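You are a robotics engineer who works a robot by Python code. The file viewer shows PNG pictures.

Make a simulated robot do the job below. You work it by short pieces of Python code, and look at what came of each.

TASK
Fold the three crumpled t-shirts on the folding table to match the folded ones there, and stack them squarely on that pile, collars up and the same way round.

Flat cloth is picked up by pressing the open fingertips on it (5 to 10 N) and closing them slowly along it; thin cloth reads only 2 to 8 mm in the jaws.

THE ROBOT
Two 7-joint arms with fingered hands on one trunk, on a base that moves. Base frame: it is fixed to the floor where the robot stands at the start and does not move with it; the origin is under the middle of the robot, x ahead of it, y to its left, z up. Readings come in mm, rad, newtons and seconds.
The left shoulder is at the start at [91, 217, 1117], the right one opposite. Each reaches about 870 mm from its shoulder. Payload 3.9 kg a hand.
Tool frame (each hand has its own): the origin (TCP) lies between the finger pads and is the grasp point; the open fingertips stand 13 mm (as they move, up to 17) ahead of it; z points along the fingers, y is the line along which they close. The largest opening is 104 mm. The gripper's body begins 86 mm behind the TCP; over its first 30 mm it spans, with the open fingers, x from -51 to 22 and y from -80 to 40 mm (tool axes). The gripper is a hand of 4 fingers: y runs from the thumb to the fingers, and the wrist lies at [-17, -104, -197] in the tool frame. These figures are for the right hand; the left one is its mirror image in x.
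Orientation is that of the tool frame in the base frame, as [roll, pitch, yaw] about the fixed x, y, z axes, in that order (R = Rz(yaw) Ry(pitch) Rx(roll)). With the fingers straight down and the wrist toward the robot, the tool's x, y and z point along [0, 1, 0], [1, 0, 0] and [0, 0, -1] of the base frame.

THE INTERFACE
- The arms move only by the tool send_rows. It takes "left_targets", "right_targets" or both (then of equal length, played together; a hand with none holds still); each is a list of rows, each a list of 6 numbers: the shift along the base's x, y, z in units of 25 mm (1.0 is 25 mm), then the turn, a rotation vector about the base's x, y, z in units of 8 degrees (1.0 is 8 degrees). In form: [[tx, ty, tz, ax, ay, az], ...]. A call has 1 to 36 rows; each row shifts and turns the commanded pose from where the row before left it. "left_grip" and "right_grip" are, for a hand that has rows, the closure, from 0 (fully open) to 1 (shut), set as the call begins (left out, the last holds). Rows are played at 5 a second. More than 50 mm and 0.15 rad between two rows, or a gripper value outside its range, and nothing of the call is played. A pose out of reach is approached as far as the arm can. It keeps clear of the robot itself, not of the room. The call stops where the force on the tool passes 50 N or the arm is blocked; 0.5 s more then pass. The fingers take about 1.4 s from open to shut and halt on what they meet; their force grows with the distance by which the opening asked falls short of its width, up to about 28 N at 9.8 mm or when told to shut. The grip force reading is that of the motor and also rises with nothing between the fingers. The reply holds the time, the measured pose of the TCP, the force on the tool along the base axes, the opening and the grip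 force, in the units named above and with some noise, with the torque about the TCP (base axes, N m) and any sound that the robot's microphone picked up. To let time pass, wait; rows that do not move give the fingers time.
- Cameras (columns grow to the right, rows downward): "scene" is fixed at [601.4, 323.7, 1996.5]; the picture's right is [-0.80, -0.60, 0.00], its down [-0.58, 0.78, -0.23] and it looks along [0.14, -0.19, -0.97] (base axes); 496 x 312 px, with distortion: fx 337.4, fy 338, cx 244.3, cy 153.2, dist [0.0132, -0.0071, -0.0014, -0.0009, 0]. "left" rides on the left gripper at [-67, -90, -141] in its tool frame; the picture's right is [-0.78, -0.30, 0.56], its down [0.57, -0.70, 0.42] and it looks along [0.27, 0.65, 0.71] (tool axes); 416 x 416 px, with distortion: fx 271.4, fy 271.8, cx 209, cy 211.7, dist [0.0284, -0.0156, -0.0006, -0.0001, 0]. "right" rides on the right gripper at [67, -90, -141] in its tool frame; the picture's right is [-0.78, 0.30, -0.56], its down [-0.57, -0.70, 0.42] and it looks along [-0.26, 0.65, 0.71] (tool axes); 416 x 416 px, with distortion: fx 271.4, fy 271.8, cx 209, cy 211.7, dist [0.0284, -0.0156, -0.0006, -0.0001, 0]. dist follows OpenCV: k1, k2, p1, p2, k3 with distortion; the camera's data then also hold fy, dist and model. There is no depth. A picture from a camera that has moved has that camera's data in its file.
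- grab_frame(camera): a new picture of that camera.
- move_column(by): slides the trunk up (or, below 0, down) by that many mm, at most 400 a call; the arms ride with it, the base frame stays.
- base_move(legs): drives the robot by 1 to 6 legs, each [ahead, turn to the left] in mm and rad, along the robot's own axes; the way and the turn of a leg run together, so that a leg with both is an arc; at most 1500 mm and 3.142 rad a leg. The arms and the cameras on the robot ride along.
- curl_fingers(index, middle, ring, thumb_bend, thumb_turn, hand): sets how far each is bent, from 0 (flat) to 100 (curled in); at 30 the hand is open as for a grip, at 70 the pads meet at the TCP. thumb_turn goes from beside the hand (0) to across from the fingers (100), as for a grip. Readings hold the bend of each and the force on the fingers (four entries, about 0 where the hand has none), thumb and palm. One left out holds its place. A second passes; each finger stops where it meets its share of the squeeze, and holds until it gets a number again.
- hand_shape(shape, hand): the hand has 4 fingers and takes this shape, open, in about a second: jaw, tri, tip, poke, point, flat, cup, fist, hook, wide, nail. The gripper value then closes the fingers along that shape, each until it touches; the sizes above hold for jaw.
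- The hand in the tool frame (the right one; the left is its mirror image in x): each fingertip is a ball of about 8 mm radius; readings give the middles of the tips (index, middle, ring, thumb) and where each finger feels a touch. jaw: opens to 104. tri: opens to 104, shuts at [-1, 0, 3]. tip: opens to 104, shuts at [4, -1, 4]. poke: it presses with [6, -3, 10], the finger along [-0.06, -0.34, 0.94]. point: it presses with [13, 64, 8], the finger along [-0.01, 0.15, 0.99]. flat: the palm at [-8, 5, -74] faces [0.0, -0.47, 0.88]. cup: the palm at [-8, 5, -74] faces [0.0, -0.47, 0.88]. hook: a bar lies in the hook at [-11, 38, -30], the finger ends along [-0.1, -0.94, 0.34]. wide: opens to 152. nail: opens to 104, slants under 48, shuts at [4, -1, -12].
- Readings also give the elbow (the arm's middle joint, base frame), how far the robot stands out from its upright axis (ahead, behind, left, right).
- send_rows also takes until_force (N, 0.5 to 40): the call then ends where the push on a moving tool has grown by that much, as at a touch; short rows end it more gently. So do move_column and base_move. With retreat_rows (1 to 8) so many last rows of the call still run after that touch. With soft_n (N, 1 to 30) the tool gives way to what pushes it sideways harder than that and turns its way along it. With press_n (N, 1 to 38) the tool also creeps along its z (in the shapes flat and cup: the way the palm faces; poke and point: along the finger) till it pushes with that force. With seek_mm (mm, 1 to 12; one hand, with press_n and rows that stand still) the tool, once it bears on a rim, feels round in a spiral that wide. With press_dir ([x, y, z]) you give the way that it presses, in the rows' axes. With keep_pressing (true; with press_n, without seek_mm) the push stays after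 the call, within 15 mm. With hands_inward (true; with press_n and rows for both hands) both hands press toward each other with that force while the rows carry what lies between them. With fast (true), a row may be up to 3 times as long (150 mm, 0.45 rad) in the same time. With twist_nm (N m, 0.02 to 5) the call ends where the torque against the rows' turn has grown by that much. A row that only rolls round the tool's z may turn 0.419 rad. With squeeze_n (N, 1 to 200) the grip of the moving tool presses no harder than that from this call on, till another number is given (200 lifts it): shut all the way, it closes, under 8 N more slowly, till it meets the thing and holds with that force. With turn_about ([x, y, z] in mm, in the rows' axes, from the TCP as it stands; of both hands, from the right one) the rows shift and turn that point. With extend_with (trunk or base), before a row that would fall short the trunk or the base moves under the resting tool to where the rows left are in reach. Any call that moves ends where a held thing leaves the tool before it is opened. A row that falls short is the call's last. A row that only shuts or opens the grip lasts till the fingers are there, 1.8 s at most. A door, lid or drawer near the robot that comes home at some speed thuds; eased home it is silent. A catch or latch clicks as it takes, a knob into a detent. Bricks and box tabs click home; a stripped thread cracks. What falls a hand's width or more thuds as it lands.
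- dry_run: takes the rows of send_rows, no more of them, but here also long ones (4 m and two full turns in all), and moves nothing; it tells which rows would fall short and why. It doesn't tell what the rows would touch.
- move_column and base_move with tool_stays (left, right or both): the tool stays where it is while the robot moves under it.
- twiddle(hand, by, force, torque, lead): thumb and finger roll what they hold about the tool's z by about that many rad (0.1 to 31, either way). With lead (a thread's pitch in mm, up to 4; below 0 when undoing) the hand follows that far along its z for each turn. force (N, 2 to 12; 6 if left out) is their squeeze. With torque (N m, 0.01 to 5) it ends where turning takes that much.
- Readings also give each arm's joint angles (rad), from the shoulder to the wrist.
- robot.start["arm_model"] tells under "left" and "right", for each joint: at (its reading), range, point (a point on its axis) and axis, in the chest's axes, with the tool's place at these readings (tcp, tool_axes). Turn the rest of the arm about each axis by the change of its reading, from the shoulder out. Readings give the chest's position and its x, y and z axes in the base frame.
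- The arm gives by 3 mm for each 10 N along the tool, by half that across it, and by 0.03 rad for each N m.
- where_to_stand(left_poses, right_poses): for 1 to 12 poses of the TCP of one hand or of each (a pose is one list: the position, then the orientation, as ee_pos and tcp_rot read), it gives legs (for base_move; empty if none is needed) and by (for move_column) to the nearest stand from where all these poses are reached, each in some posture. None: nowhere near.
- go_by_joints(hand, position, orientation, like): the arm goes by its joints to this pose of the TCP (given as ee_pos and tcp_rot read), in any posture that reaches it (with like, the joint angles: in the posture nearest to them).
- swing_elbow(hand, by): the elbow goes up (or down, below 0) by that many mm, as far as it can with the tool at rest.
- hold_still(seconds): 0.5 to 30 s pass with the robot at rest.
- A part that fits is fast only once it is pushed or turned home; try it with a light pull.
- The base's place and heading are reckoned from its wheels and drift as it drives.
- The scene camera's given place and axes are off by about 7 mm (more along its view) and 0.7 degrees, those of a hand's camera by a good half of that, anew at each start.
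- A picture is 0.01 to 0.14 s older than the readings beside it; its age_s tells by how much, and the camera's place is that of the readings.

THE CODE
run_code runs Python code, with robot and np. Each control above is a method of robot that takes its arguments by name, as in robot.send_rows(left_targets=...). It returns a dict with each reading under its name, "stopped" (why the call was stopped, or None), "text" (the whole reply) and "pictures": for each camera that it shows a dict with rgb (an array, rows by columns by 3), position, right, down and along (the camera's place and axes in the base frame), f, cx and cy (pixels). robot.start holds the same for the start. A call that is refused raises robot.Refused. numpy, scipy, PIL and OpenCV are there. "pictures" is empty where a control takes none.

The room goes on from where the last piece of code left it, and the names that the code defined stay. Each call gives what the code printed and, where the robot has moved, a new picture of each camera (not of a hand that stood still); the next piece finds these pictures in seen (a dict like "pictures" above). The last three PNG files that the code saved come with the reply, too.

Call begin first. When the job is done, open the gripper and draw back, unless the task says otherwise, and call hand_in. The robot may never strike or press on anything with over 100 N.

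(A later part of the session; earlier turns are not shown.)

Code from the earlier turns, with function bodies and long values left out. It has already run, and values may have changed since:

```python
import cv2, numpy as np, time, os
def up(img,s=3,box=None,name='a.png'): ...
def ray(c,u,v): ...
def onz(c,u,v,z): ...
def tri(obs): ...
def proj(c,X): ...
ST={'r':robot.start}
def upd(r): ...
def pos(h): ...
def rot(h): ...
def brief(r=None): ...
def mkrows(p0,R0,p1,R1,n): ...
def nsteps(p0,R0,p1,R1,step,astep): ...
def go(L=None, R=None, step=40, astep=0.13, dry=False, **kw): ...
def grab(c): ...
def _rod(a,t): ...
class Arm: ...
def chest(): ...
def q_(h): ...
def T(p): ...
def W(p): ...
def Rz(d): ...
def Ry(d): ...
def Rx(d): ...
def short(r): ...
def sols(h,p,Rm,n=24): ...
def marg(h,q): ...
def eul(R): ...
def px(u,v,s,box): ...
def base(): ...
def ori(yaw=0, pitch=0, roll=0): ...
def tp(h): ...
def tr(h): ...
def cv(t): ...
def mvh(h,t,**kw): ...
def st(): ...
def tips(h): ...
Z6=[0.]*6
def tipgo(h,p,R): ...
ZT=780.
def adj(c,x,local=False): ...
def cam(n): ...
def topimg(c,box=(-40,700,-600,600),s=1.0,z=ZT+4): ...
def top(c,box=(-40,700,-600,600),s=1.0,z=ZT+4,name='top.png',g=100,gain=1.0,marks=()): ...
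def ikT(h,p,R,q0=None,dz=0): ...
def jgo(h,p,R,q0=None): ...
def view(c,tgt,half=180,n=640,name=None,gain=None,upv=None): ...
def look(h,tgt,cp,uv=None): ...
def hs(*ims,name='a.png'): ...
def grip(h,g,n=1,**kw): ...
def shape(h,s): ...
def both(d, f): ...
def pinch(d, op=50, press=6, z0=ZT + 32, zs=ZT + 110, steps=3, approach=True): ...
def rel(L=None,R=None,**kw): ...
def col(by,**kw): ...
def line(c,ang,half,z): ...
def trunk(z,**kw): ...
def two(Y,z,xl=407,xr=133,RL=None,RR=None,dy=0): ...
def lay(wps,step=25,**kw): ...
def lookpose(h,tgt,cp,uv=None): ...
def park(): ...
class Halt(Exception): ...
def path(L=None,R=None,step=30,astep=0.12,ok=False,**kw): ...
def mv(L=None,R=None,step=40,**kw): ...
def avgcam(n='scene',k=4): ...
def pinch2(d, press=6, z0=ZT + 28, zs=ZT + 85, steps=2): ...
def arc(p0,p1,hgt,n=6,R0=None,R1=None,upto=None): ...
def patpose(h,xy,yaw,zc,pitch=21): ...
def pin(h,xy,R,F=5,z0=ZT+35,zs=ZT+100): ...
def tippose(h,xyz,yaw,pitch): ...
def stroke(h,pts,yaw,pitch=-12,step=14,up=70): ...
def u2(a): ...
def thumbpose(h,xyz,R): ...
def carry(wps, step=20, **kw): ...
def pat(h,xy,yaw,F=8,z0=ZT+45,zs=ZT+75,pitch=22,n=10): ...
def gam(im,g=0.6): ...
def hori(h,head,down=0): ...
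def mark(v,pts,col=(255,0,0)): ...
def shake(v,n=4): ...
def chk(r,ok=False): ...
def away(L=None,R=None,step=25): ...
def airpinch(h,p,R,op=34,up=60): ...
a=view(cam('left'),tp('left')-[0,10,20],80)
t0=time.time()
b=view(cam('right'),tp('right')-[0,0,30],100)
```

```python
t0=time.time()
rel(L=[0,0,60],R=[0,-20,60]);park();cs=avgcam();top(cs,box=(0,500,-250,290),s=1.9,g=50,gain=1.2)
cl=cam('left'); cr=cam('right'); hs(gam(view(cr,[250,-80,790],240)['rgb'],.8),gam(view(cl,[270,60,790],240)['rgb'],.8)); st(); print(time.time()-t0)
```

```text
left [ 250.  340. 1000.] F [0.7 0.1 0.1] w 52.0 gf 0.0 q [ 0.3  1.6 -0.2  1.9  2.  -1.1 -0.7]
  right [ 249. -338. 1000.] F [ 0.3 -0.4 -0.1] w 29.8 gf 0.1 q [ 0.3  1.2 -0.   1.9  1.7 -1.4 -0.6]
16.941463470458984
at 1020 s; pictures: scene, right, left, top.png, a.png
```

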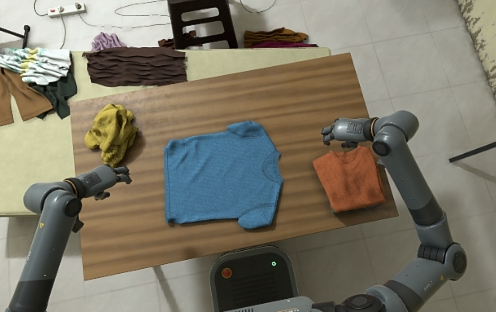

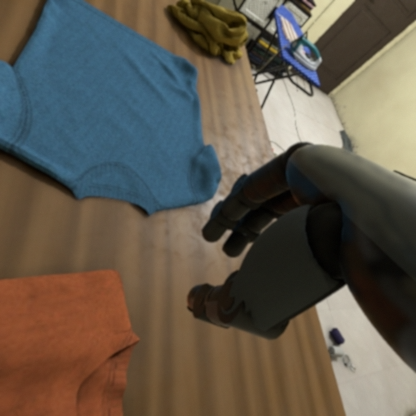

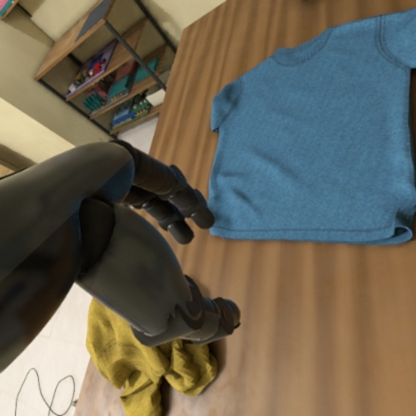

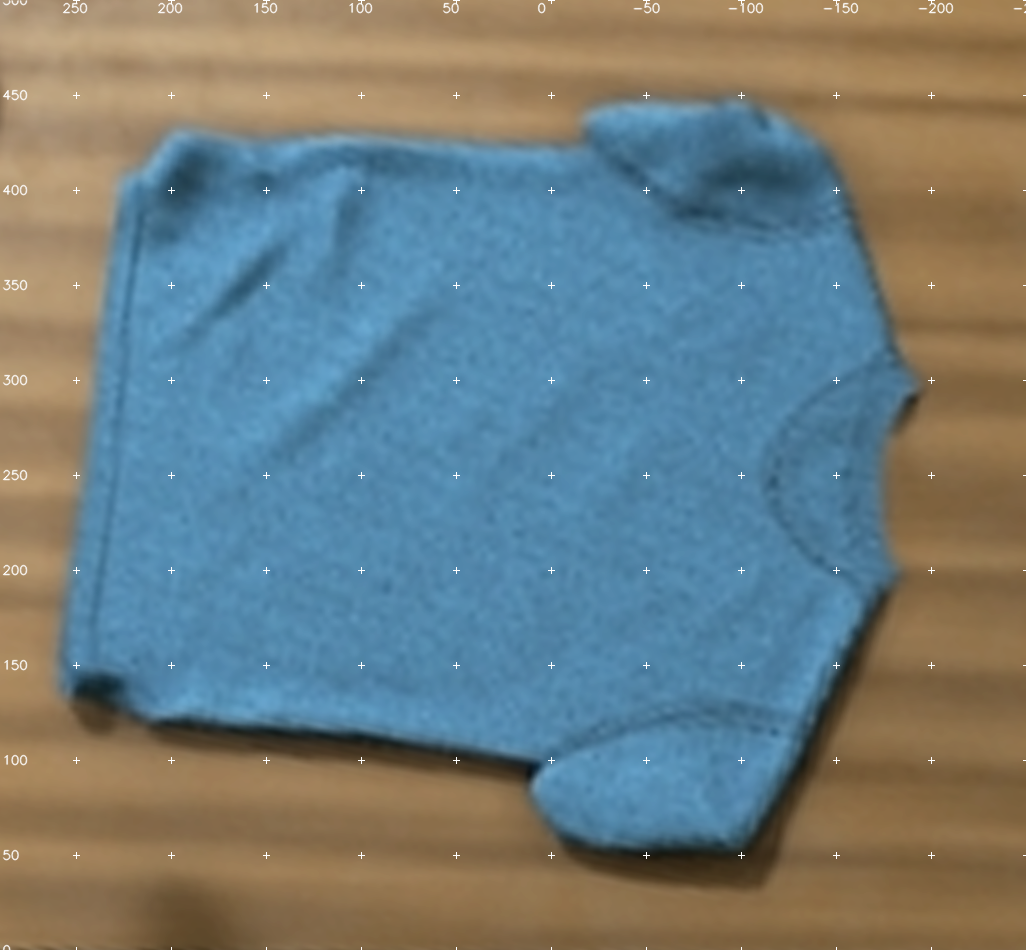

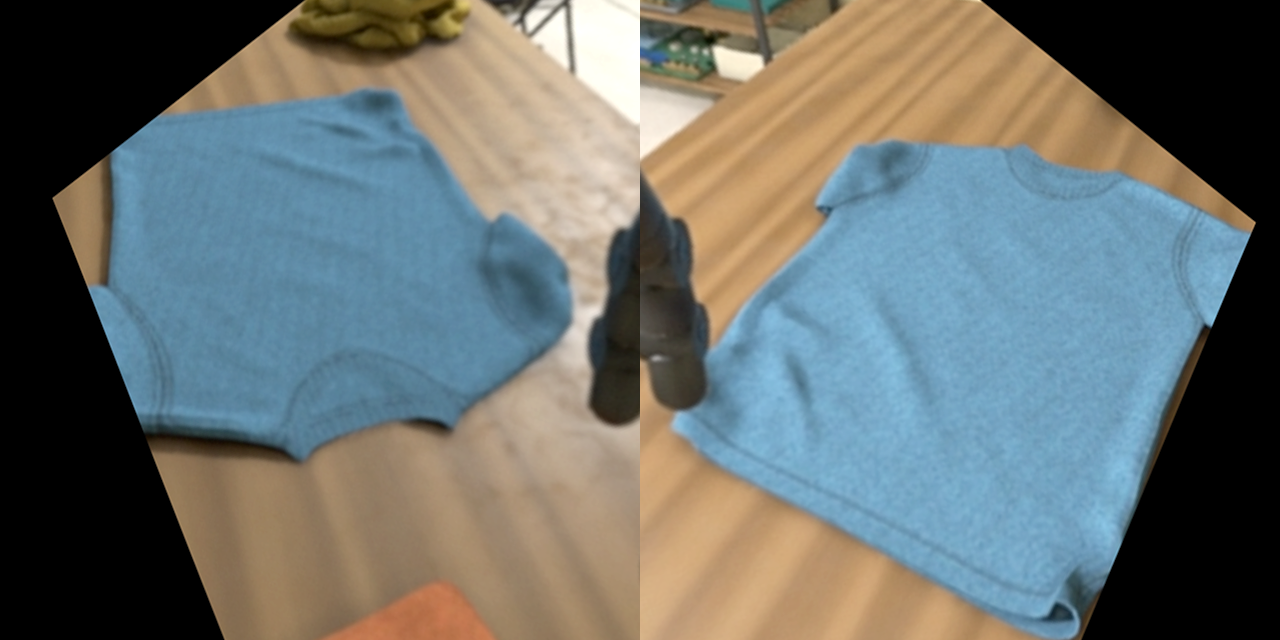

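```python
t0=time.time()
trunk(1150,tool_stays='both')
pinch2({'left':dict(p=(425,195),R=ori(-12),op=28,sh=(-10,0)),'right':dict(p=(437,-82),R=ori(6),op=36,sh=(-8,0))},z0=ZT+35)
wl=arc(tp('left'),[336,201,803],32);wr=arc(tp('right'),[287,-73,806],58)
path(L=wl,R=wr,step=15);st()
top(cam('scene'),box=(0,500,-250,290),s=1.7,g=50,gain=1.2);print(time.time()-t0)
```

```text
pressed {'left': [424.0, 196.0, 795.0], 'right': [437.0, -82.0, 796.0]}
shut {'left': ([416.0, 196.0, 793.0], 3.0, 28.0), 'right': ([429.0, -82.0, 795.0], 3.1, 28.4)}
  left [335. 199. 797.] F [-0.3  0.3  1.6] w 0.0 gf 28.2 q [ 0.5  1.  -0.8  1.9  0.6 -1.   0.8]
  right [287. -73. 802.] F [0.4 0.8 1.9] w 0.0 gf 28.3 q [ 0.5  0.6 -0.9  1.9  0.2 -1.3  1. ]
239.46065068244934
at 1035 s; pictures: scene, right, left, top.png
```

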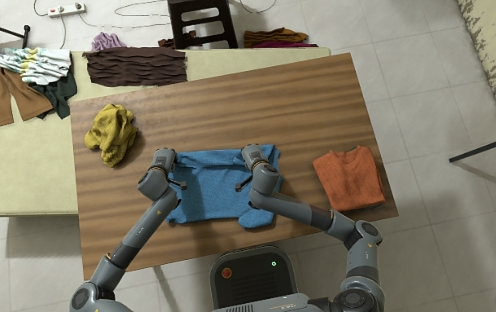

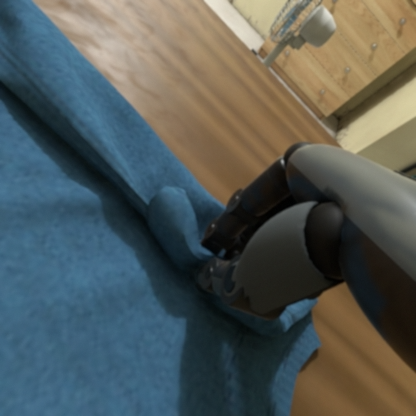

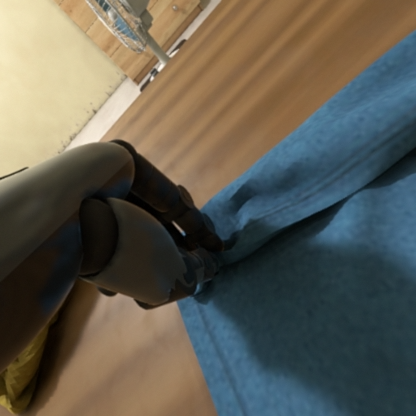

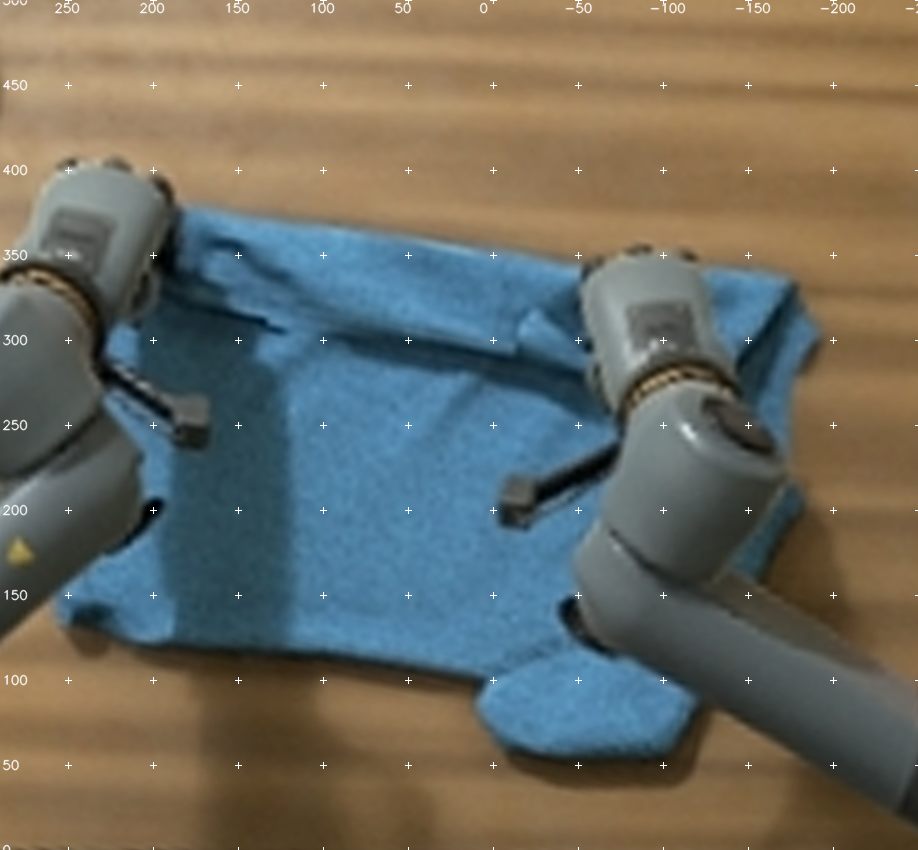

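```python
t0=time.time()
path(L=[([330,200,812],None),([314,203,804],None)],step=8)
grip('both',0.72,n=2);away(L=[-24,0,1],R=[-30,0,2],step=10);away(L=[-8,0,55],R=[-8,0,55],step=20)
hs(gam(view(cam('left'),tp('left')-[-20,0,40],100)['rgb'],.8),gam(view(cam('right'),tp('right')-[-20,0,40],100)['rgb'],.8));st();print(time.time()-t0)
```

```text
left [280. 203. 858.] F [-0.7 -0.4  0.3] w 30.8 gf 0.0 q [ 0.4  1.2 -0.7  2.2  0.6 -1.1  0.9]
  right [250. -72. 859.] F [ 0.4 -0.2  0.7] w 29.8 gf 0.0 q [ 0.5  0.6 -0.8  2.1  0.3 -1.5  1. ]
128.45113372802734
at 1042 s; pictures: scene, right, left, a.png
```

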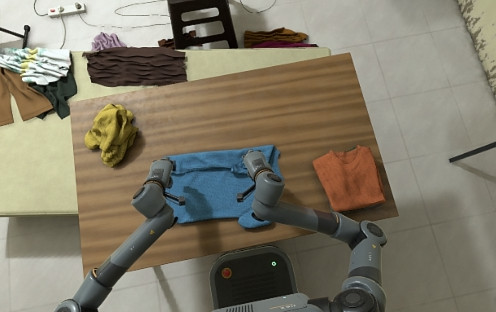

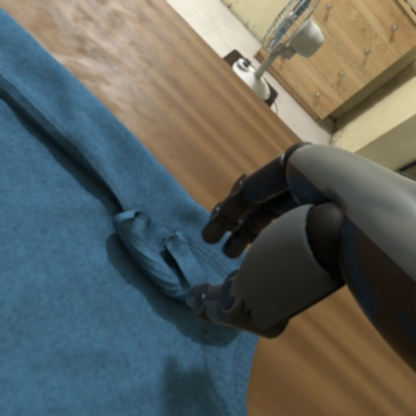

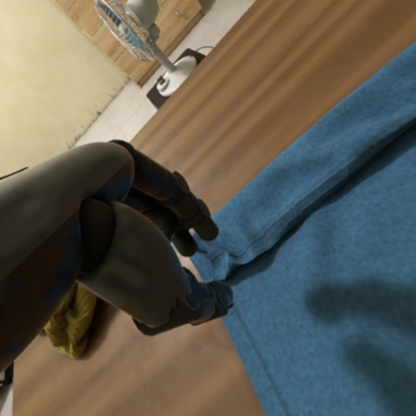

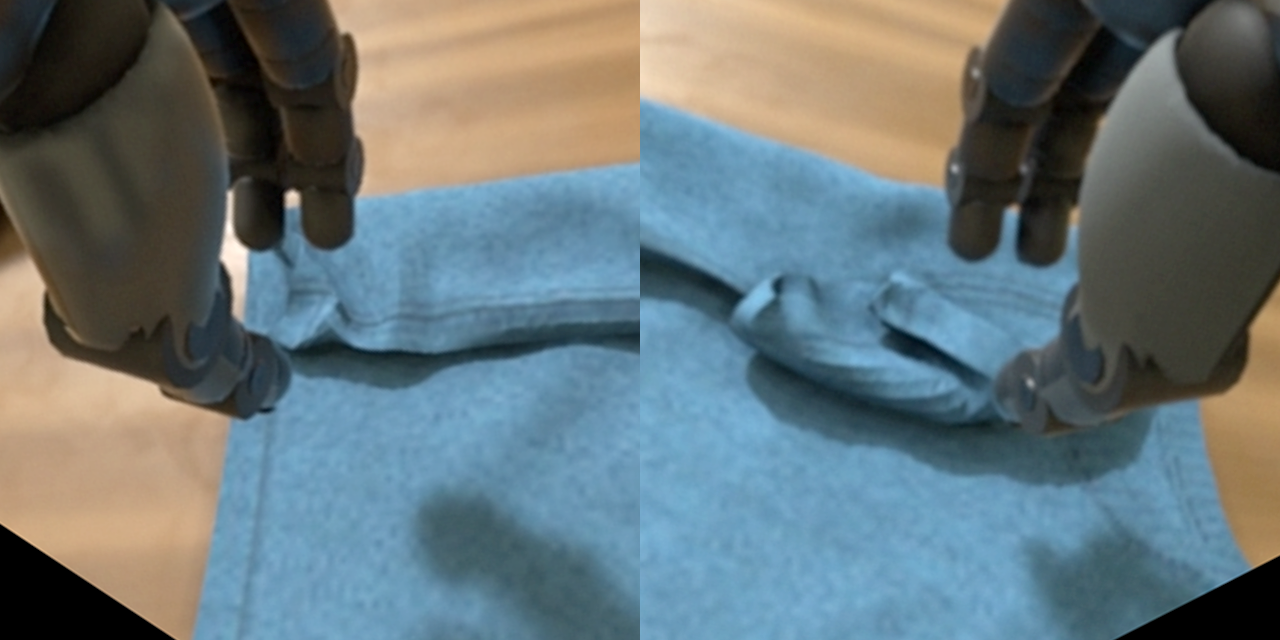

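```python
t0=time.time()
rel(L=[0,0,50],R=[0,-40,70]);shape('right','flat');mv(R=([200,-250,980],ori(30)))
top(avgcam(k=2),box=(0,420,-230,290),s=1.5,g=50,gain=1.2,name='b.png')
def pin(h,xy,R,F=5,z0=ZT+30,zs=ZT+100,g=0.86):
    mvh(h,([*xy,zs],R),**{h+'_grip':g});mvh(h,([*xy,z0],R),step=20)
    r=upd(robot.send_rows(**{h+'_targets':[Z6]*9},press_n=F,keep_pressing=True));short(r);print('pin',tp(h).round())
pin('left',(332,20),ori(-60),F=5)
stroke('right',[(335,-88,799),(290,-84,797),(205,-72,795)],12,pitch=-18,up=60)
mv(R=([230,-300,1000],ori(55)));away(L=[0,0,70],step=15);mv(L=([250,300,1000],ori(-60)))
top(avgcam(),box=(0,420,-230,290),s=1.9,g=50,gain=1.2);st();print(time.time()-t0)
```

```text
pin [330.  19. 796.]
  left [250. 301. 998.] F [0.1 0.6 0.9] w 15.4 gf 0.1 q [ 0.4  1.6 -0.2  2.   2.  -1.1 -0.5]
  right [ 231. -300.  999.] F [0.3 0.6 0.7] w 95.8 gf 0.0 q [ 0.3  1.   0.1  2.1  1.5 -1.6 -0.4]
188.74526476860046
at 1062 s; pictures: scene, right, left, b.png, top.png
```

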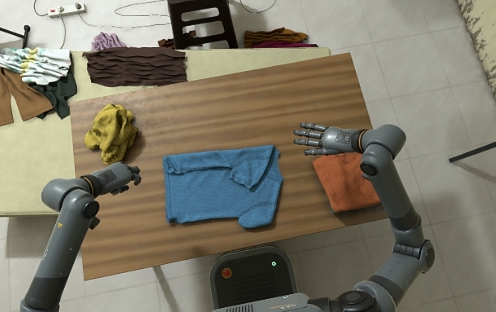

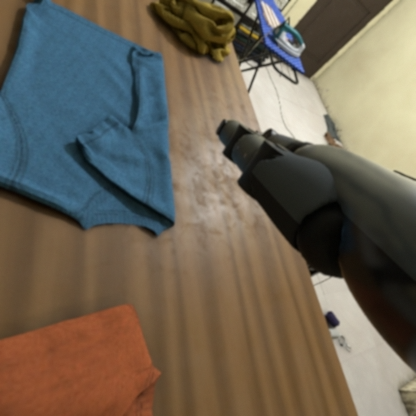

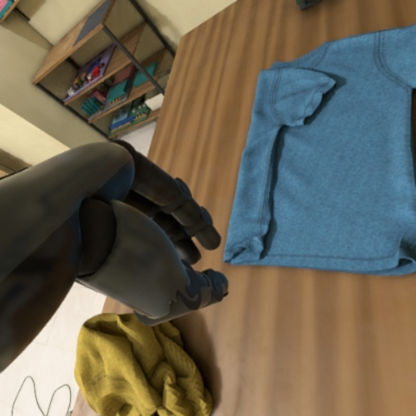

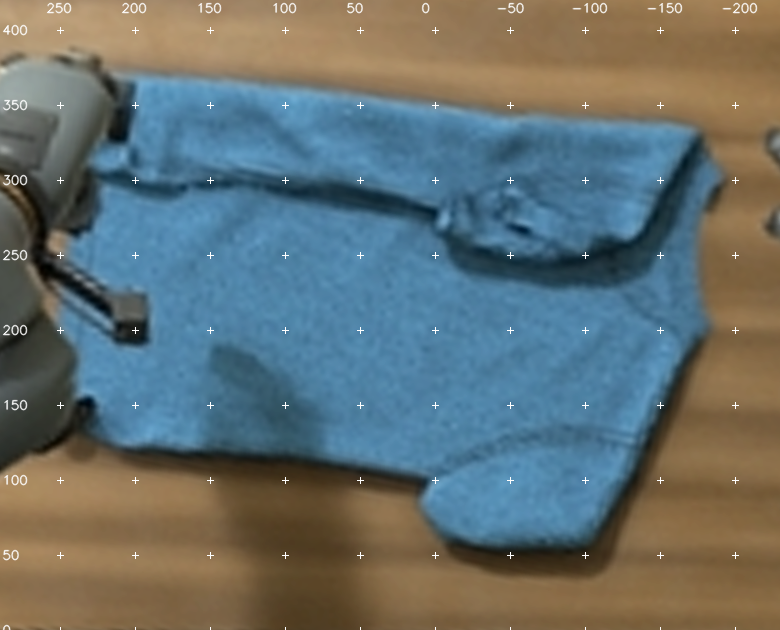

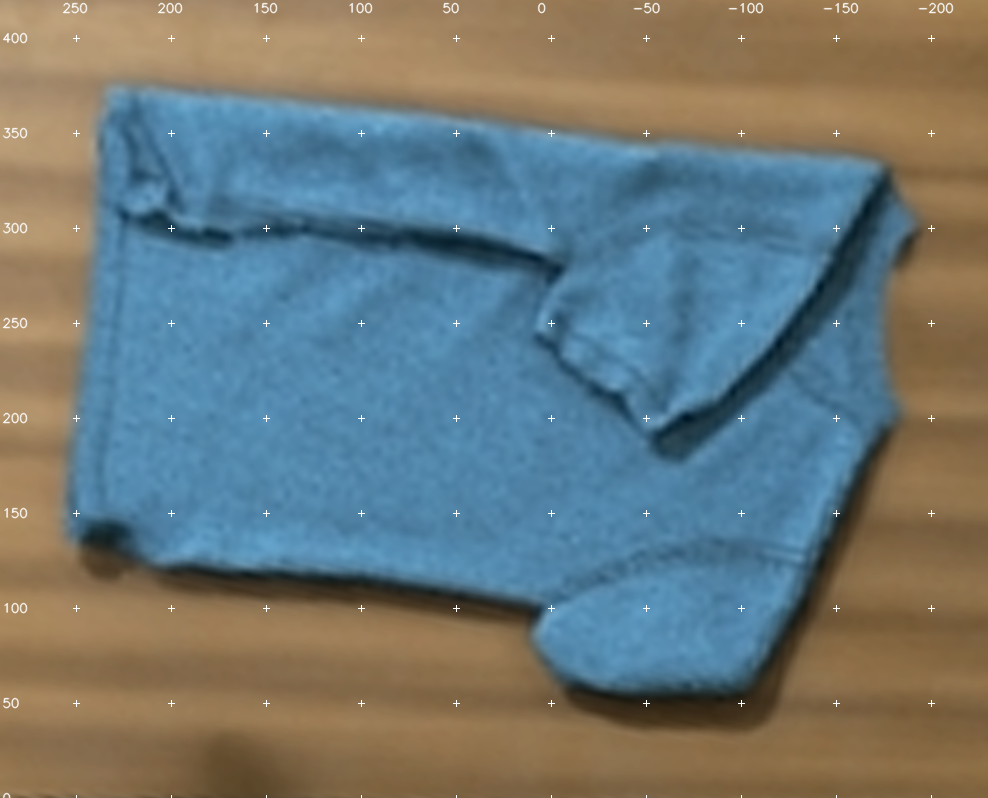

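```python
t0=time.time()
shape('right','tri');trunk(1280,tool_stays='both')
mv(L=([150,230,920],ori(-18)),R=([130,-100,920],ori(12)))
pinch2({'left':dict(p=(123,210),R=ori(-15),op=28,sh=(10,0)),'right':dict(p=(66,-62),R=ori(6),op=36,sh=(8,0))},z0=ZT+35)
wl=arc(tp('left'),[234,203,805],34);wr=arc(tp('right'),[230,-74,809],62)
path(L=wl,R=wr,step=15);st()
top(cam('scene'),box=(0,420,-230,290),s=1.7,g=50,gain=1.2);print(time.time()-t0)
```

```text
pressed {'left': [125.0, 210.0, 796.0], 'right': [66.0, -62.0, 796.0]}
shut {'left': ([135.0, 209.0, 794.0], 0.4, 27.9), 'right': ([73.0, -62.0, 794.0], 2.0, 28.2)}
  left [233. 204. 799.] F [ 0.  -0.6  1.2] w 0.5 gf 27.9 q [ 0.1  0.9 -0.7  1.9  0.2 -0.8  0.7]
  right [229. -73. 806.] F [ 0.  -0.8  0.5] w 0.0 gf 28.0 q [ 0.   0.3 -0.7  1.7 -0.2 -1.1  0.7]
303.30461597442627
at 1081 s; pictures: scene, right, left, top.png
```

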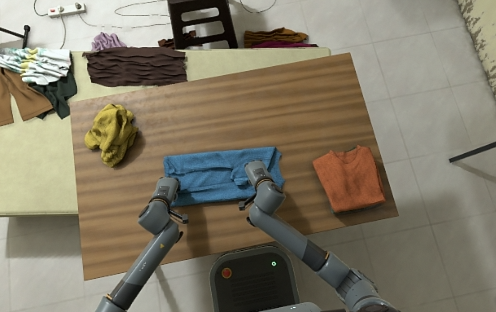

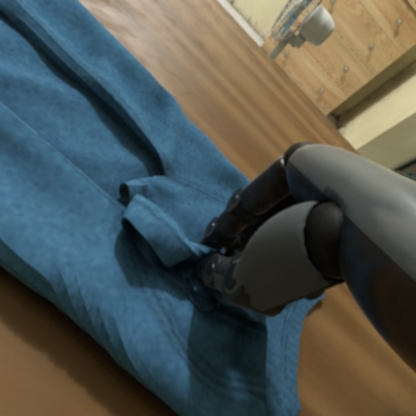

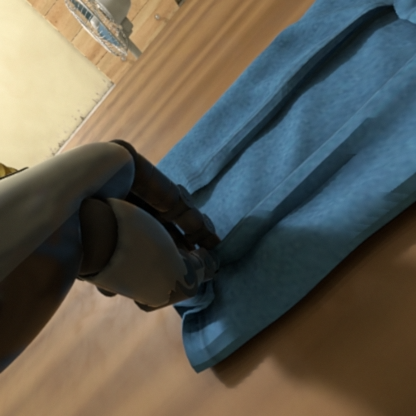

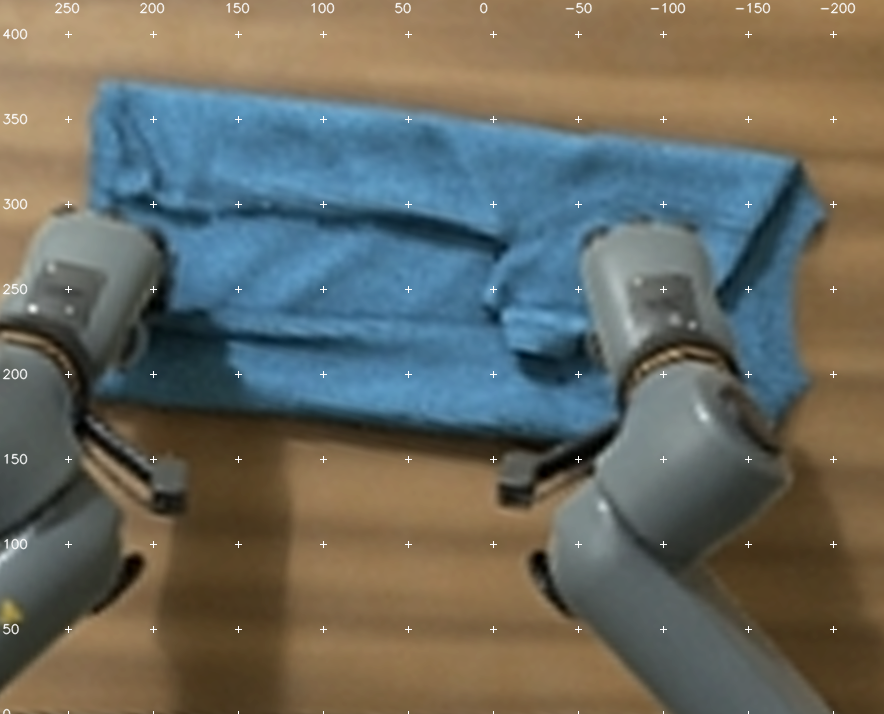

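```python
t0=time.time()
grip('both',0.72,n=2);away(L=[30,0,2],R=[40,-3,1],step=10);away(L=[8,0,55],R=[10,0,55],step=20)
hs(gam(view(cam('left'),tp('left')-[25,0,45],110)['rgb'],.8),gam(view(cam('right'),tp('right')-[25,0,45],110)['rgb'],.8));st();print(time.time()-t0)
```

```text
left [273. 205. 857.] F [-0.1  0.2  0.5] w 28.7 gf 0.0 q [ 0.2  0.9 -0.7  1.9  0.4 -0.9  0.7]
  right [279. -76. 862.] F [-0.3  0.   0.8] w 29.6 gf 0.1 q [ 0.2  0.2 -0.6  1.7 -0.1 -1.2  0.7]
42.67922496795654
at 1084 s; pictures: scene, right, left, a.png
```

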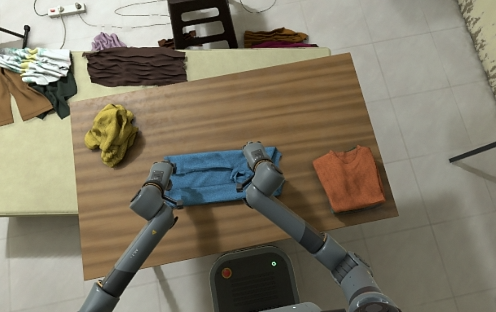

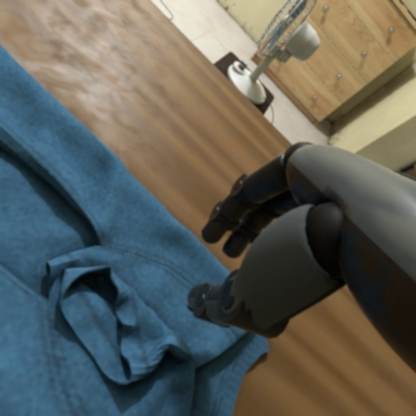

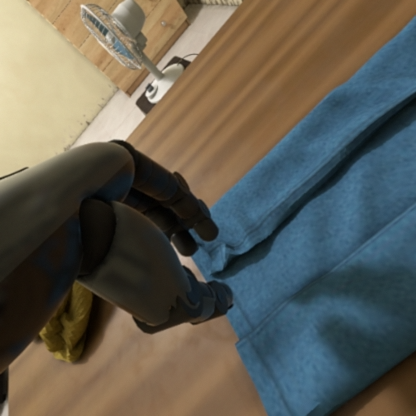

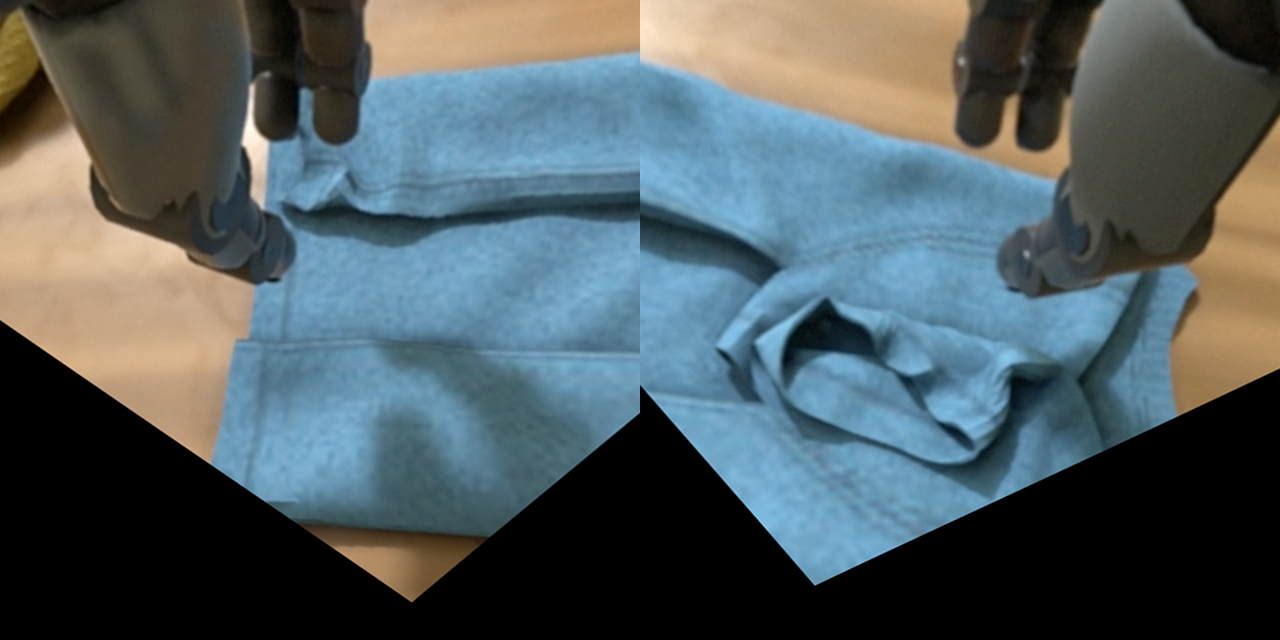

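```python
t0=time.time()
rel(L=[-30,0,60],R=[-30,-60,80]);shape('right','flat');trunk(1240,tool_stays='both')
pin('left',(188,35),ori(-60),F=5)
stroke('right',[(178,-70,800),(230,-68,799),(305,-66,799)],10,pitch=-28,up=70)
mv(R=([230,-300,1000],ori(55)));away(L=[0,0,70],step=15);mv(L=([250,300,1000],ori(-60)))
top(avgcam(),box=(100,420,-230,290),s=1.9,g=50,gain=1.2);hs(gam(view(cam('right'),[255,-60,790],150)['rgb'],.8));st();print(time.time()-t0)
```

```text
pin [187.  37. 797.]
  left [ 249.  301. 1001.] F [ 0.   0.1 -0.4] w 14.9 gf 0.0 q [ 0.3  1.5 -0.3  2.   1.9 -1.  -0.6]
  right [ 227. -302. 1001.] F [-0.4 -0.6  0.5] w 95.8 gf 0.1 q [ 0.2  0.6  0.2  2.1  1.2 -1.7 -0.5]
222.8161585330963
at 1105 s; pictures: scene, right, left, top.png, a.png
```

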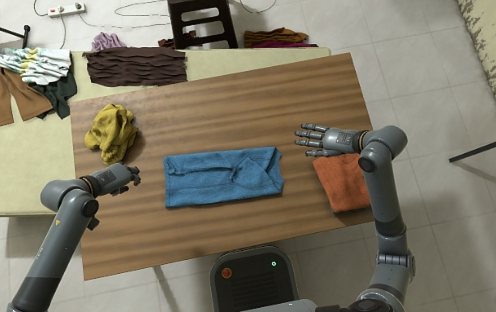

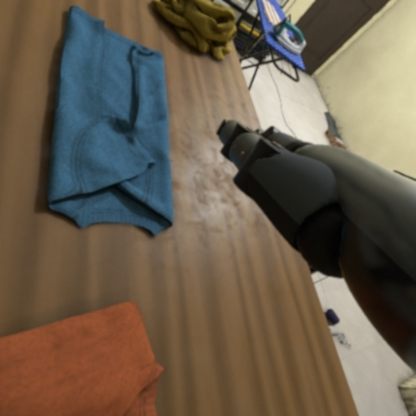

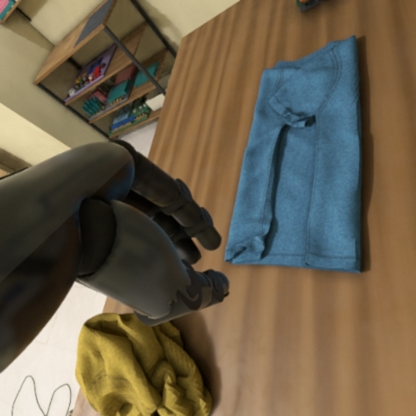

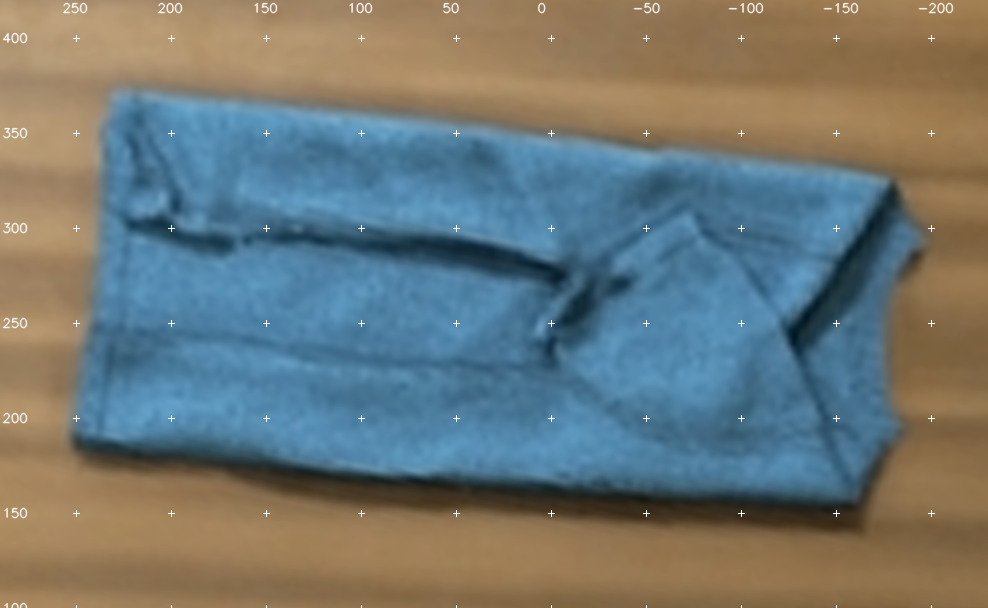

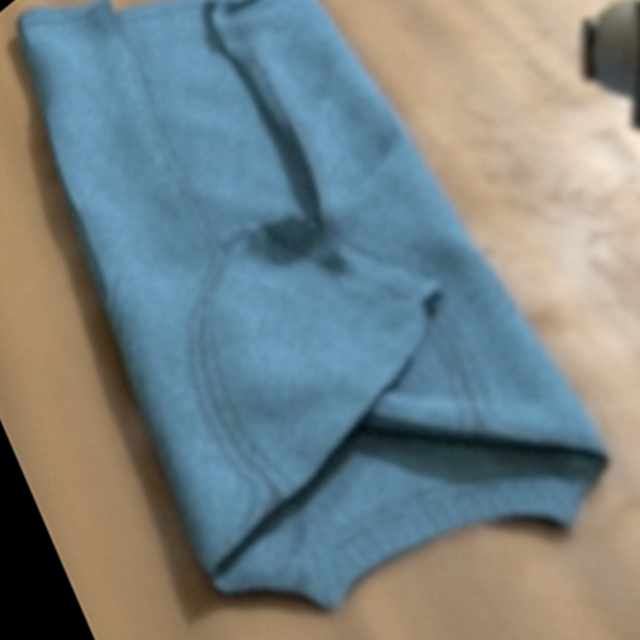

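```python
t0=time.time()
shape('right','tri');trunk(1190,tool_stays='both')
mv(L=([350,250,930],ori(-68)),R=([200,100,950],ori(62)))
pinch2({'left':dict(p=(349,230),R=ori(-72),op=32,sh=(0,-9)),'right':dict(p=(209,245),R=ori(62),op=32,sh=(0,-9))},z0=ZT+32,zs=ZT+90)
wl=arc(tp('left'),[314,-163,812],135,n=8);wr=arc(tp('right'),[172,-147,812],135,n=8)
path(L=wl[:7],R=wr[:7],step=22);st()
top(cam('scene'),box=(100,420,-230,290),s=1.7,g=50,gain=1.2);print(time.time()-t0)
```

```text
pressed {'left': [350.0, 229.0, 795.0], 'right': [208.0, 245.0, 796.0]}
shut {'left': ([349.0, 222.0, 795.0], 0.3, 28.1), 'right': ([208.0, 236.0, 794.0], 2.0, 27.7)}
  left [ 316. -149.  859.] F [-0.5  0.5  0.4] w 0.3 gf 28.0 q [ 1.   0.3 -1.   1.3  1.1 -1.  -0.2]
  right [ 171. -134.  858.] F [-0.1 -0.2 -0.3] w 0.0 gf 27.8 q [ 0.2  1.  -0.6  2.3  1.1 -1.  -0.1]
213.41556477546692
at 1124 s; pictures: scene, right, left, top.png
```

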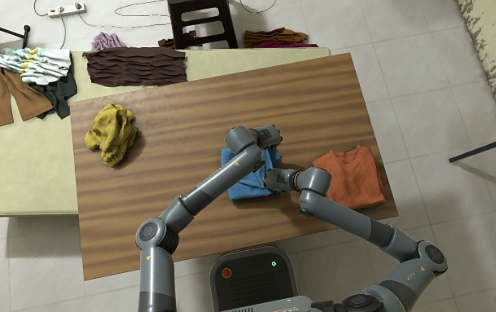

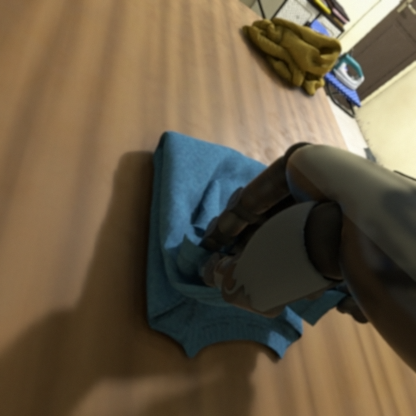

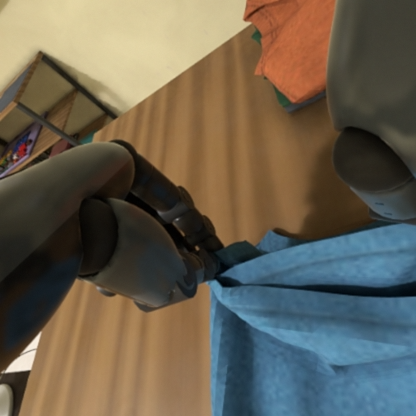

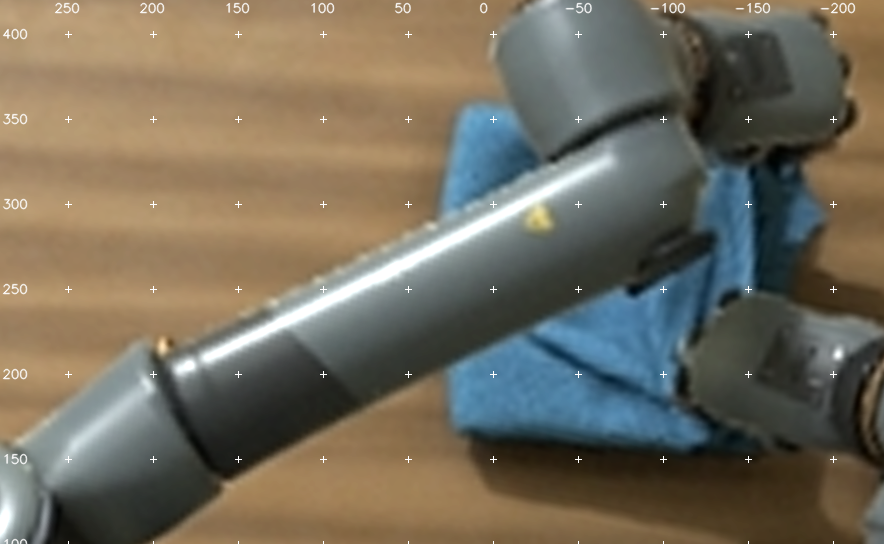

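```python
t0=time.time()
path(L=[([314,-157,830],None),([314,-160,806],None)],R=[([172,-142,830],None),([172,-145,806],None)],step=12);st()
grip('both',0.72,n=2);away(L=[0,-22,2],R=[0,-22,2],step=10);away(L=[0,-6,55],R=[0,-6,55],step=20)
hs(gam(view(cam('left'),tp('left')-[0,-25,45],120)['rgb'],.8),gam(view(cam('right'),tp('right')-[0,-25,45],120)['rgb'],.8));st();print(time.time()-t0)
```

```text
left [ 312. -159.  808.] F [-0.2 -0.1  1.1] w 0.3 gf 28.2 q [ 1.   0.2 -1.1  1.2  1.1 -0.9 -0.2]
  right [ 172. -145.  807.] F [-0.3  0.   1. ] w 0.0 gf 28.5 q [ 0.2  1.  -0.7  2.2  1.  -0.9 -0.2]
  ! stopped in row 3 (right hand): the held thing left the tool; the commanded pose is now the measured one
  left [ 313. -187.  862.] F [-0.2 -0.1 -0.2] w 30.4 gf 0.0 q [ 1.1  0.2 -1.   1.2  1.1 -1.  -0.1]
  right [ 170. -170.  866.] F [-0.2  0.5  0.4] w 30.3 gf 0.0 q [ 0.2  1.2 -0.5  2.3  1.2 -1.  -0.2]
250.05076503753662
at 1135 s; pictures: scene, right, left, a.png
```

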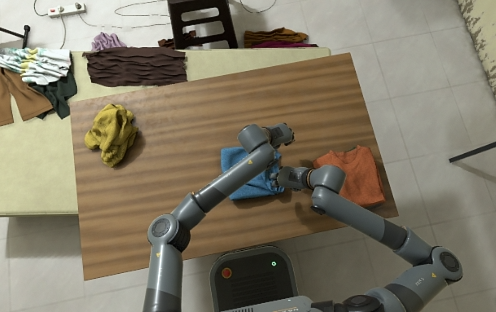

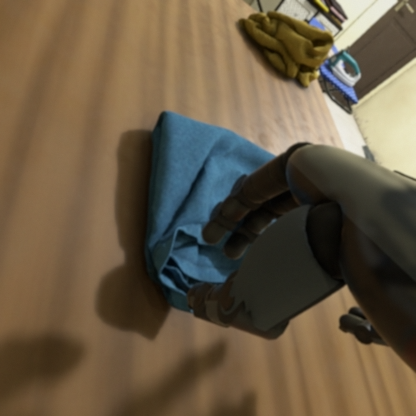

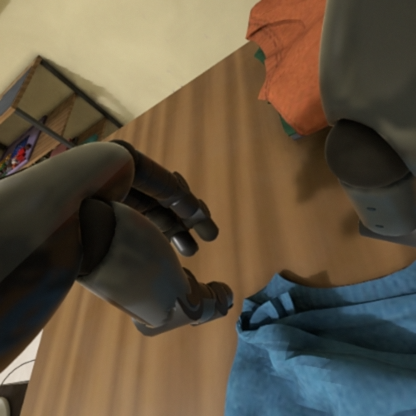

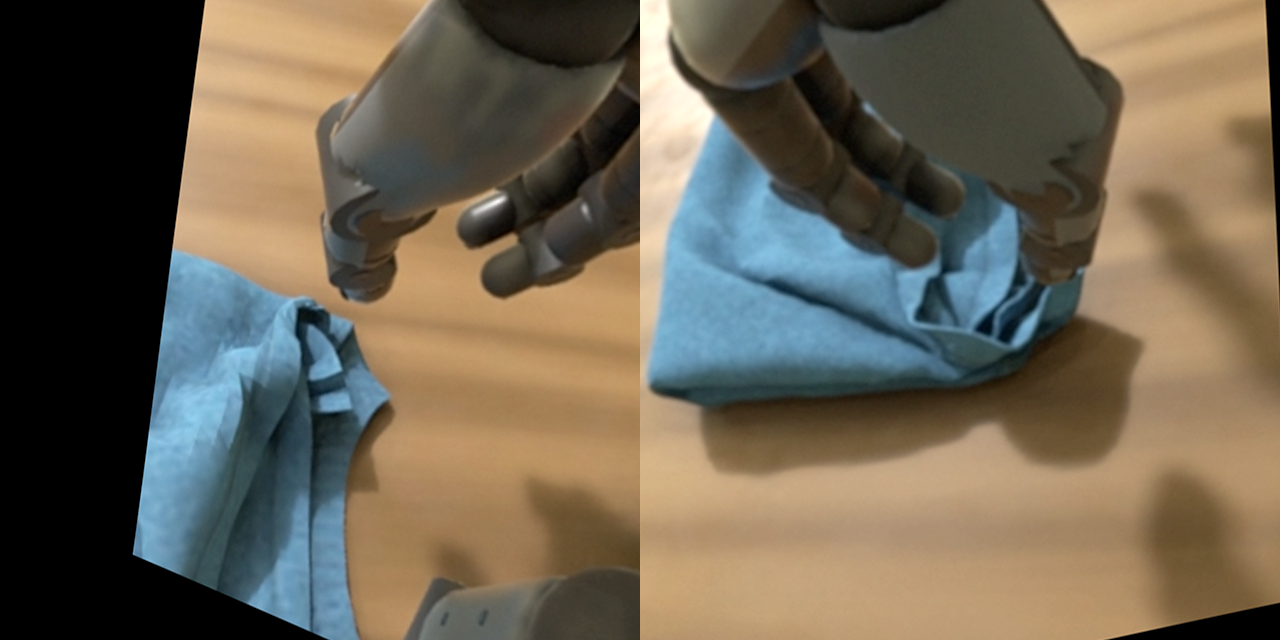

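```python
t0=time.time()
rel(L=[0,0,70],R=[0,0,70]);mv(L=([260,200,990],ori(-65)),R=([240,-300,1000],ori(60)))
c1=look('right',[245,-100,800],[210,-290,1070],uv=(125,200))
top(avgcam(),box=(110,400,-240,80),s=2.5,g=50,gain=1.2,z=795);hs(gam(view(avgcam('right',2),[245,-100,800],140)['rgb'],.8),gam(view(avgcam('left',2),[245,-100,800],140)['rgb'],.8));st();print(time.time()-t0)
```

```text
left [257. 198. 989.] F [ 0.6  0.3 -0.2] w 30.4 gf 0.1 q [ 0.5  1.3 -0.4  2.1  1.6 -1.2 -0.4]
  right [ 247. -248.  900.] F [ 0.4  0.1 -0.2] w 30.3 gf 0.0 q [ 0.4  1.1 -0.4  1.8  1.7 -1.2  0.1]
18.938831329345703
at 1140 s; pictures: scene, right, left, top.png, a.png
```

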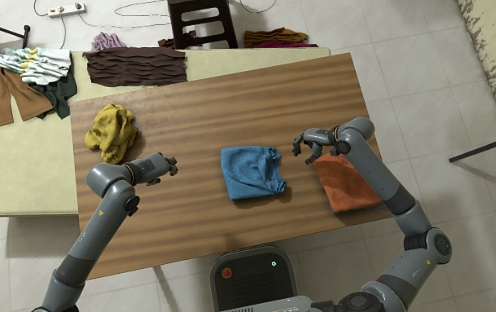

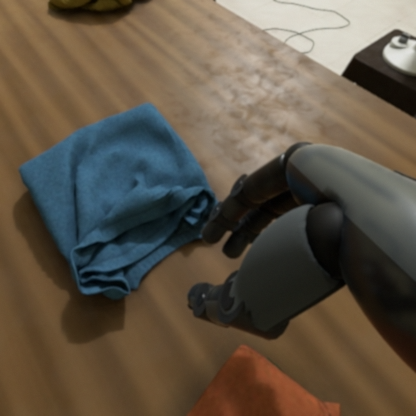

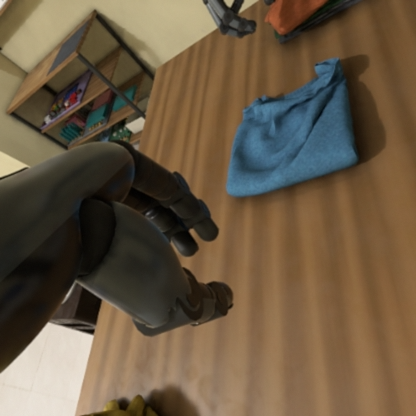

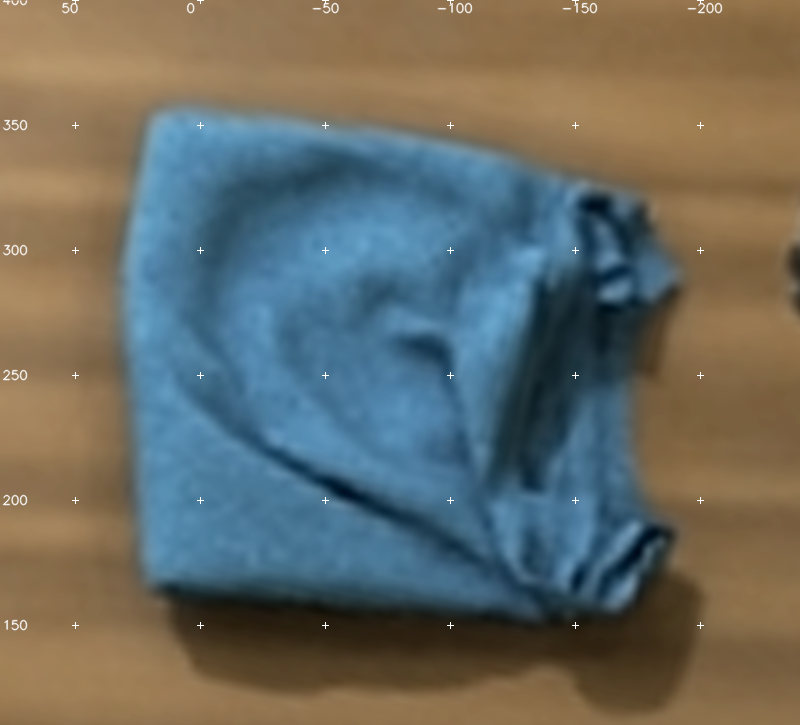

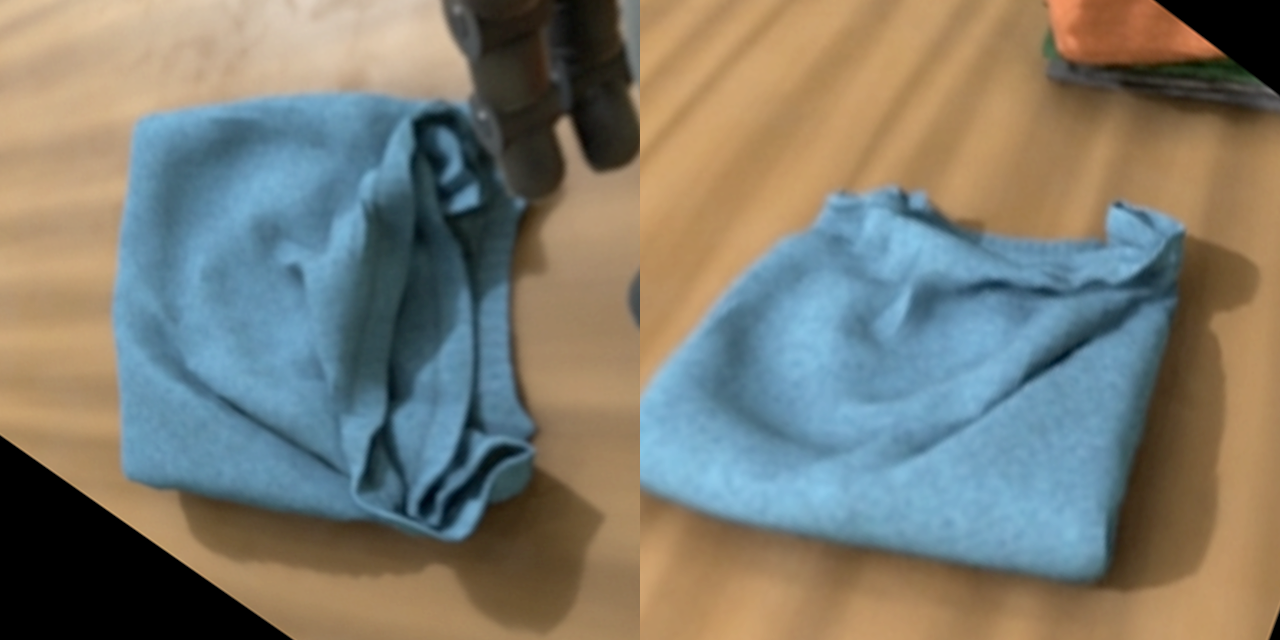

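```python
t0=time.time()
mv(R=([240,-260,960],ori(80)));shape('right','flat')
pin('left',(262,2),ori(-62),F=5,z0=ZT+35)
stroke('right',[(250,-50,797),(245,-120,797),(240,-190,796)],88,pitch=-14,up=60,step=18)
stroke('right',[(200,-50,798),(190,-120,798),(184,-185,797)],82,pitch=-14,up=60,step=18)
stroke('right',[(305,-55,798),(298,-125,798),(294,-195,797)],88,pitch=-14,up=60,step=18)
mv(R=([240,-300,1000],ori(60)));away(L=[0,0,70],step=15);mv(L=([260,200,990],ori(-65)))
top(avgcam(),box=(110,400,-240,80),s=2.5,g=50,gain=1.2,z=795); hs(gam(view(avgcam('right',2),[245,-100,800],140)['rgb'],.8),gam(view(avgcam('left',2),[245,-100,800],140)['rgb'],.8)); st(); print(time.time()-t0)
```

```text
pin [262.   1. 800.]
  left [259. 199. 990.] F [-0.6  0.2  0.1] w 14.2 gf 0.1 q [ 0.5  1.2 -0.4  2.1  1.6 -1.2 -0.4]
  right [ 241. -299.  999.] F [ 0.  -0.6  0.6] w 0.0 gf 0.0 q [ 0.4  1.4 -0.2  2.   1.8 -1.2 -0.5]
294.809761762619
at 1169 s; pictures: scene, right, left, top.png, a.png
```

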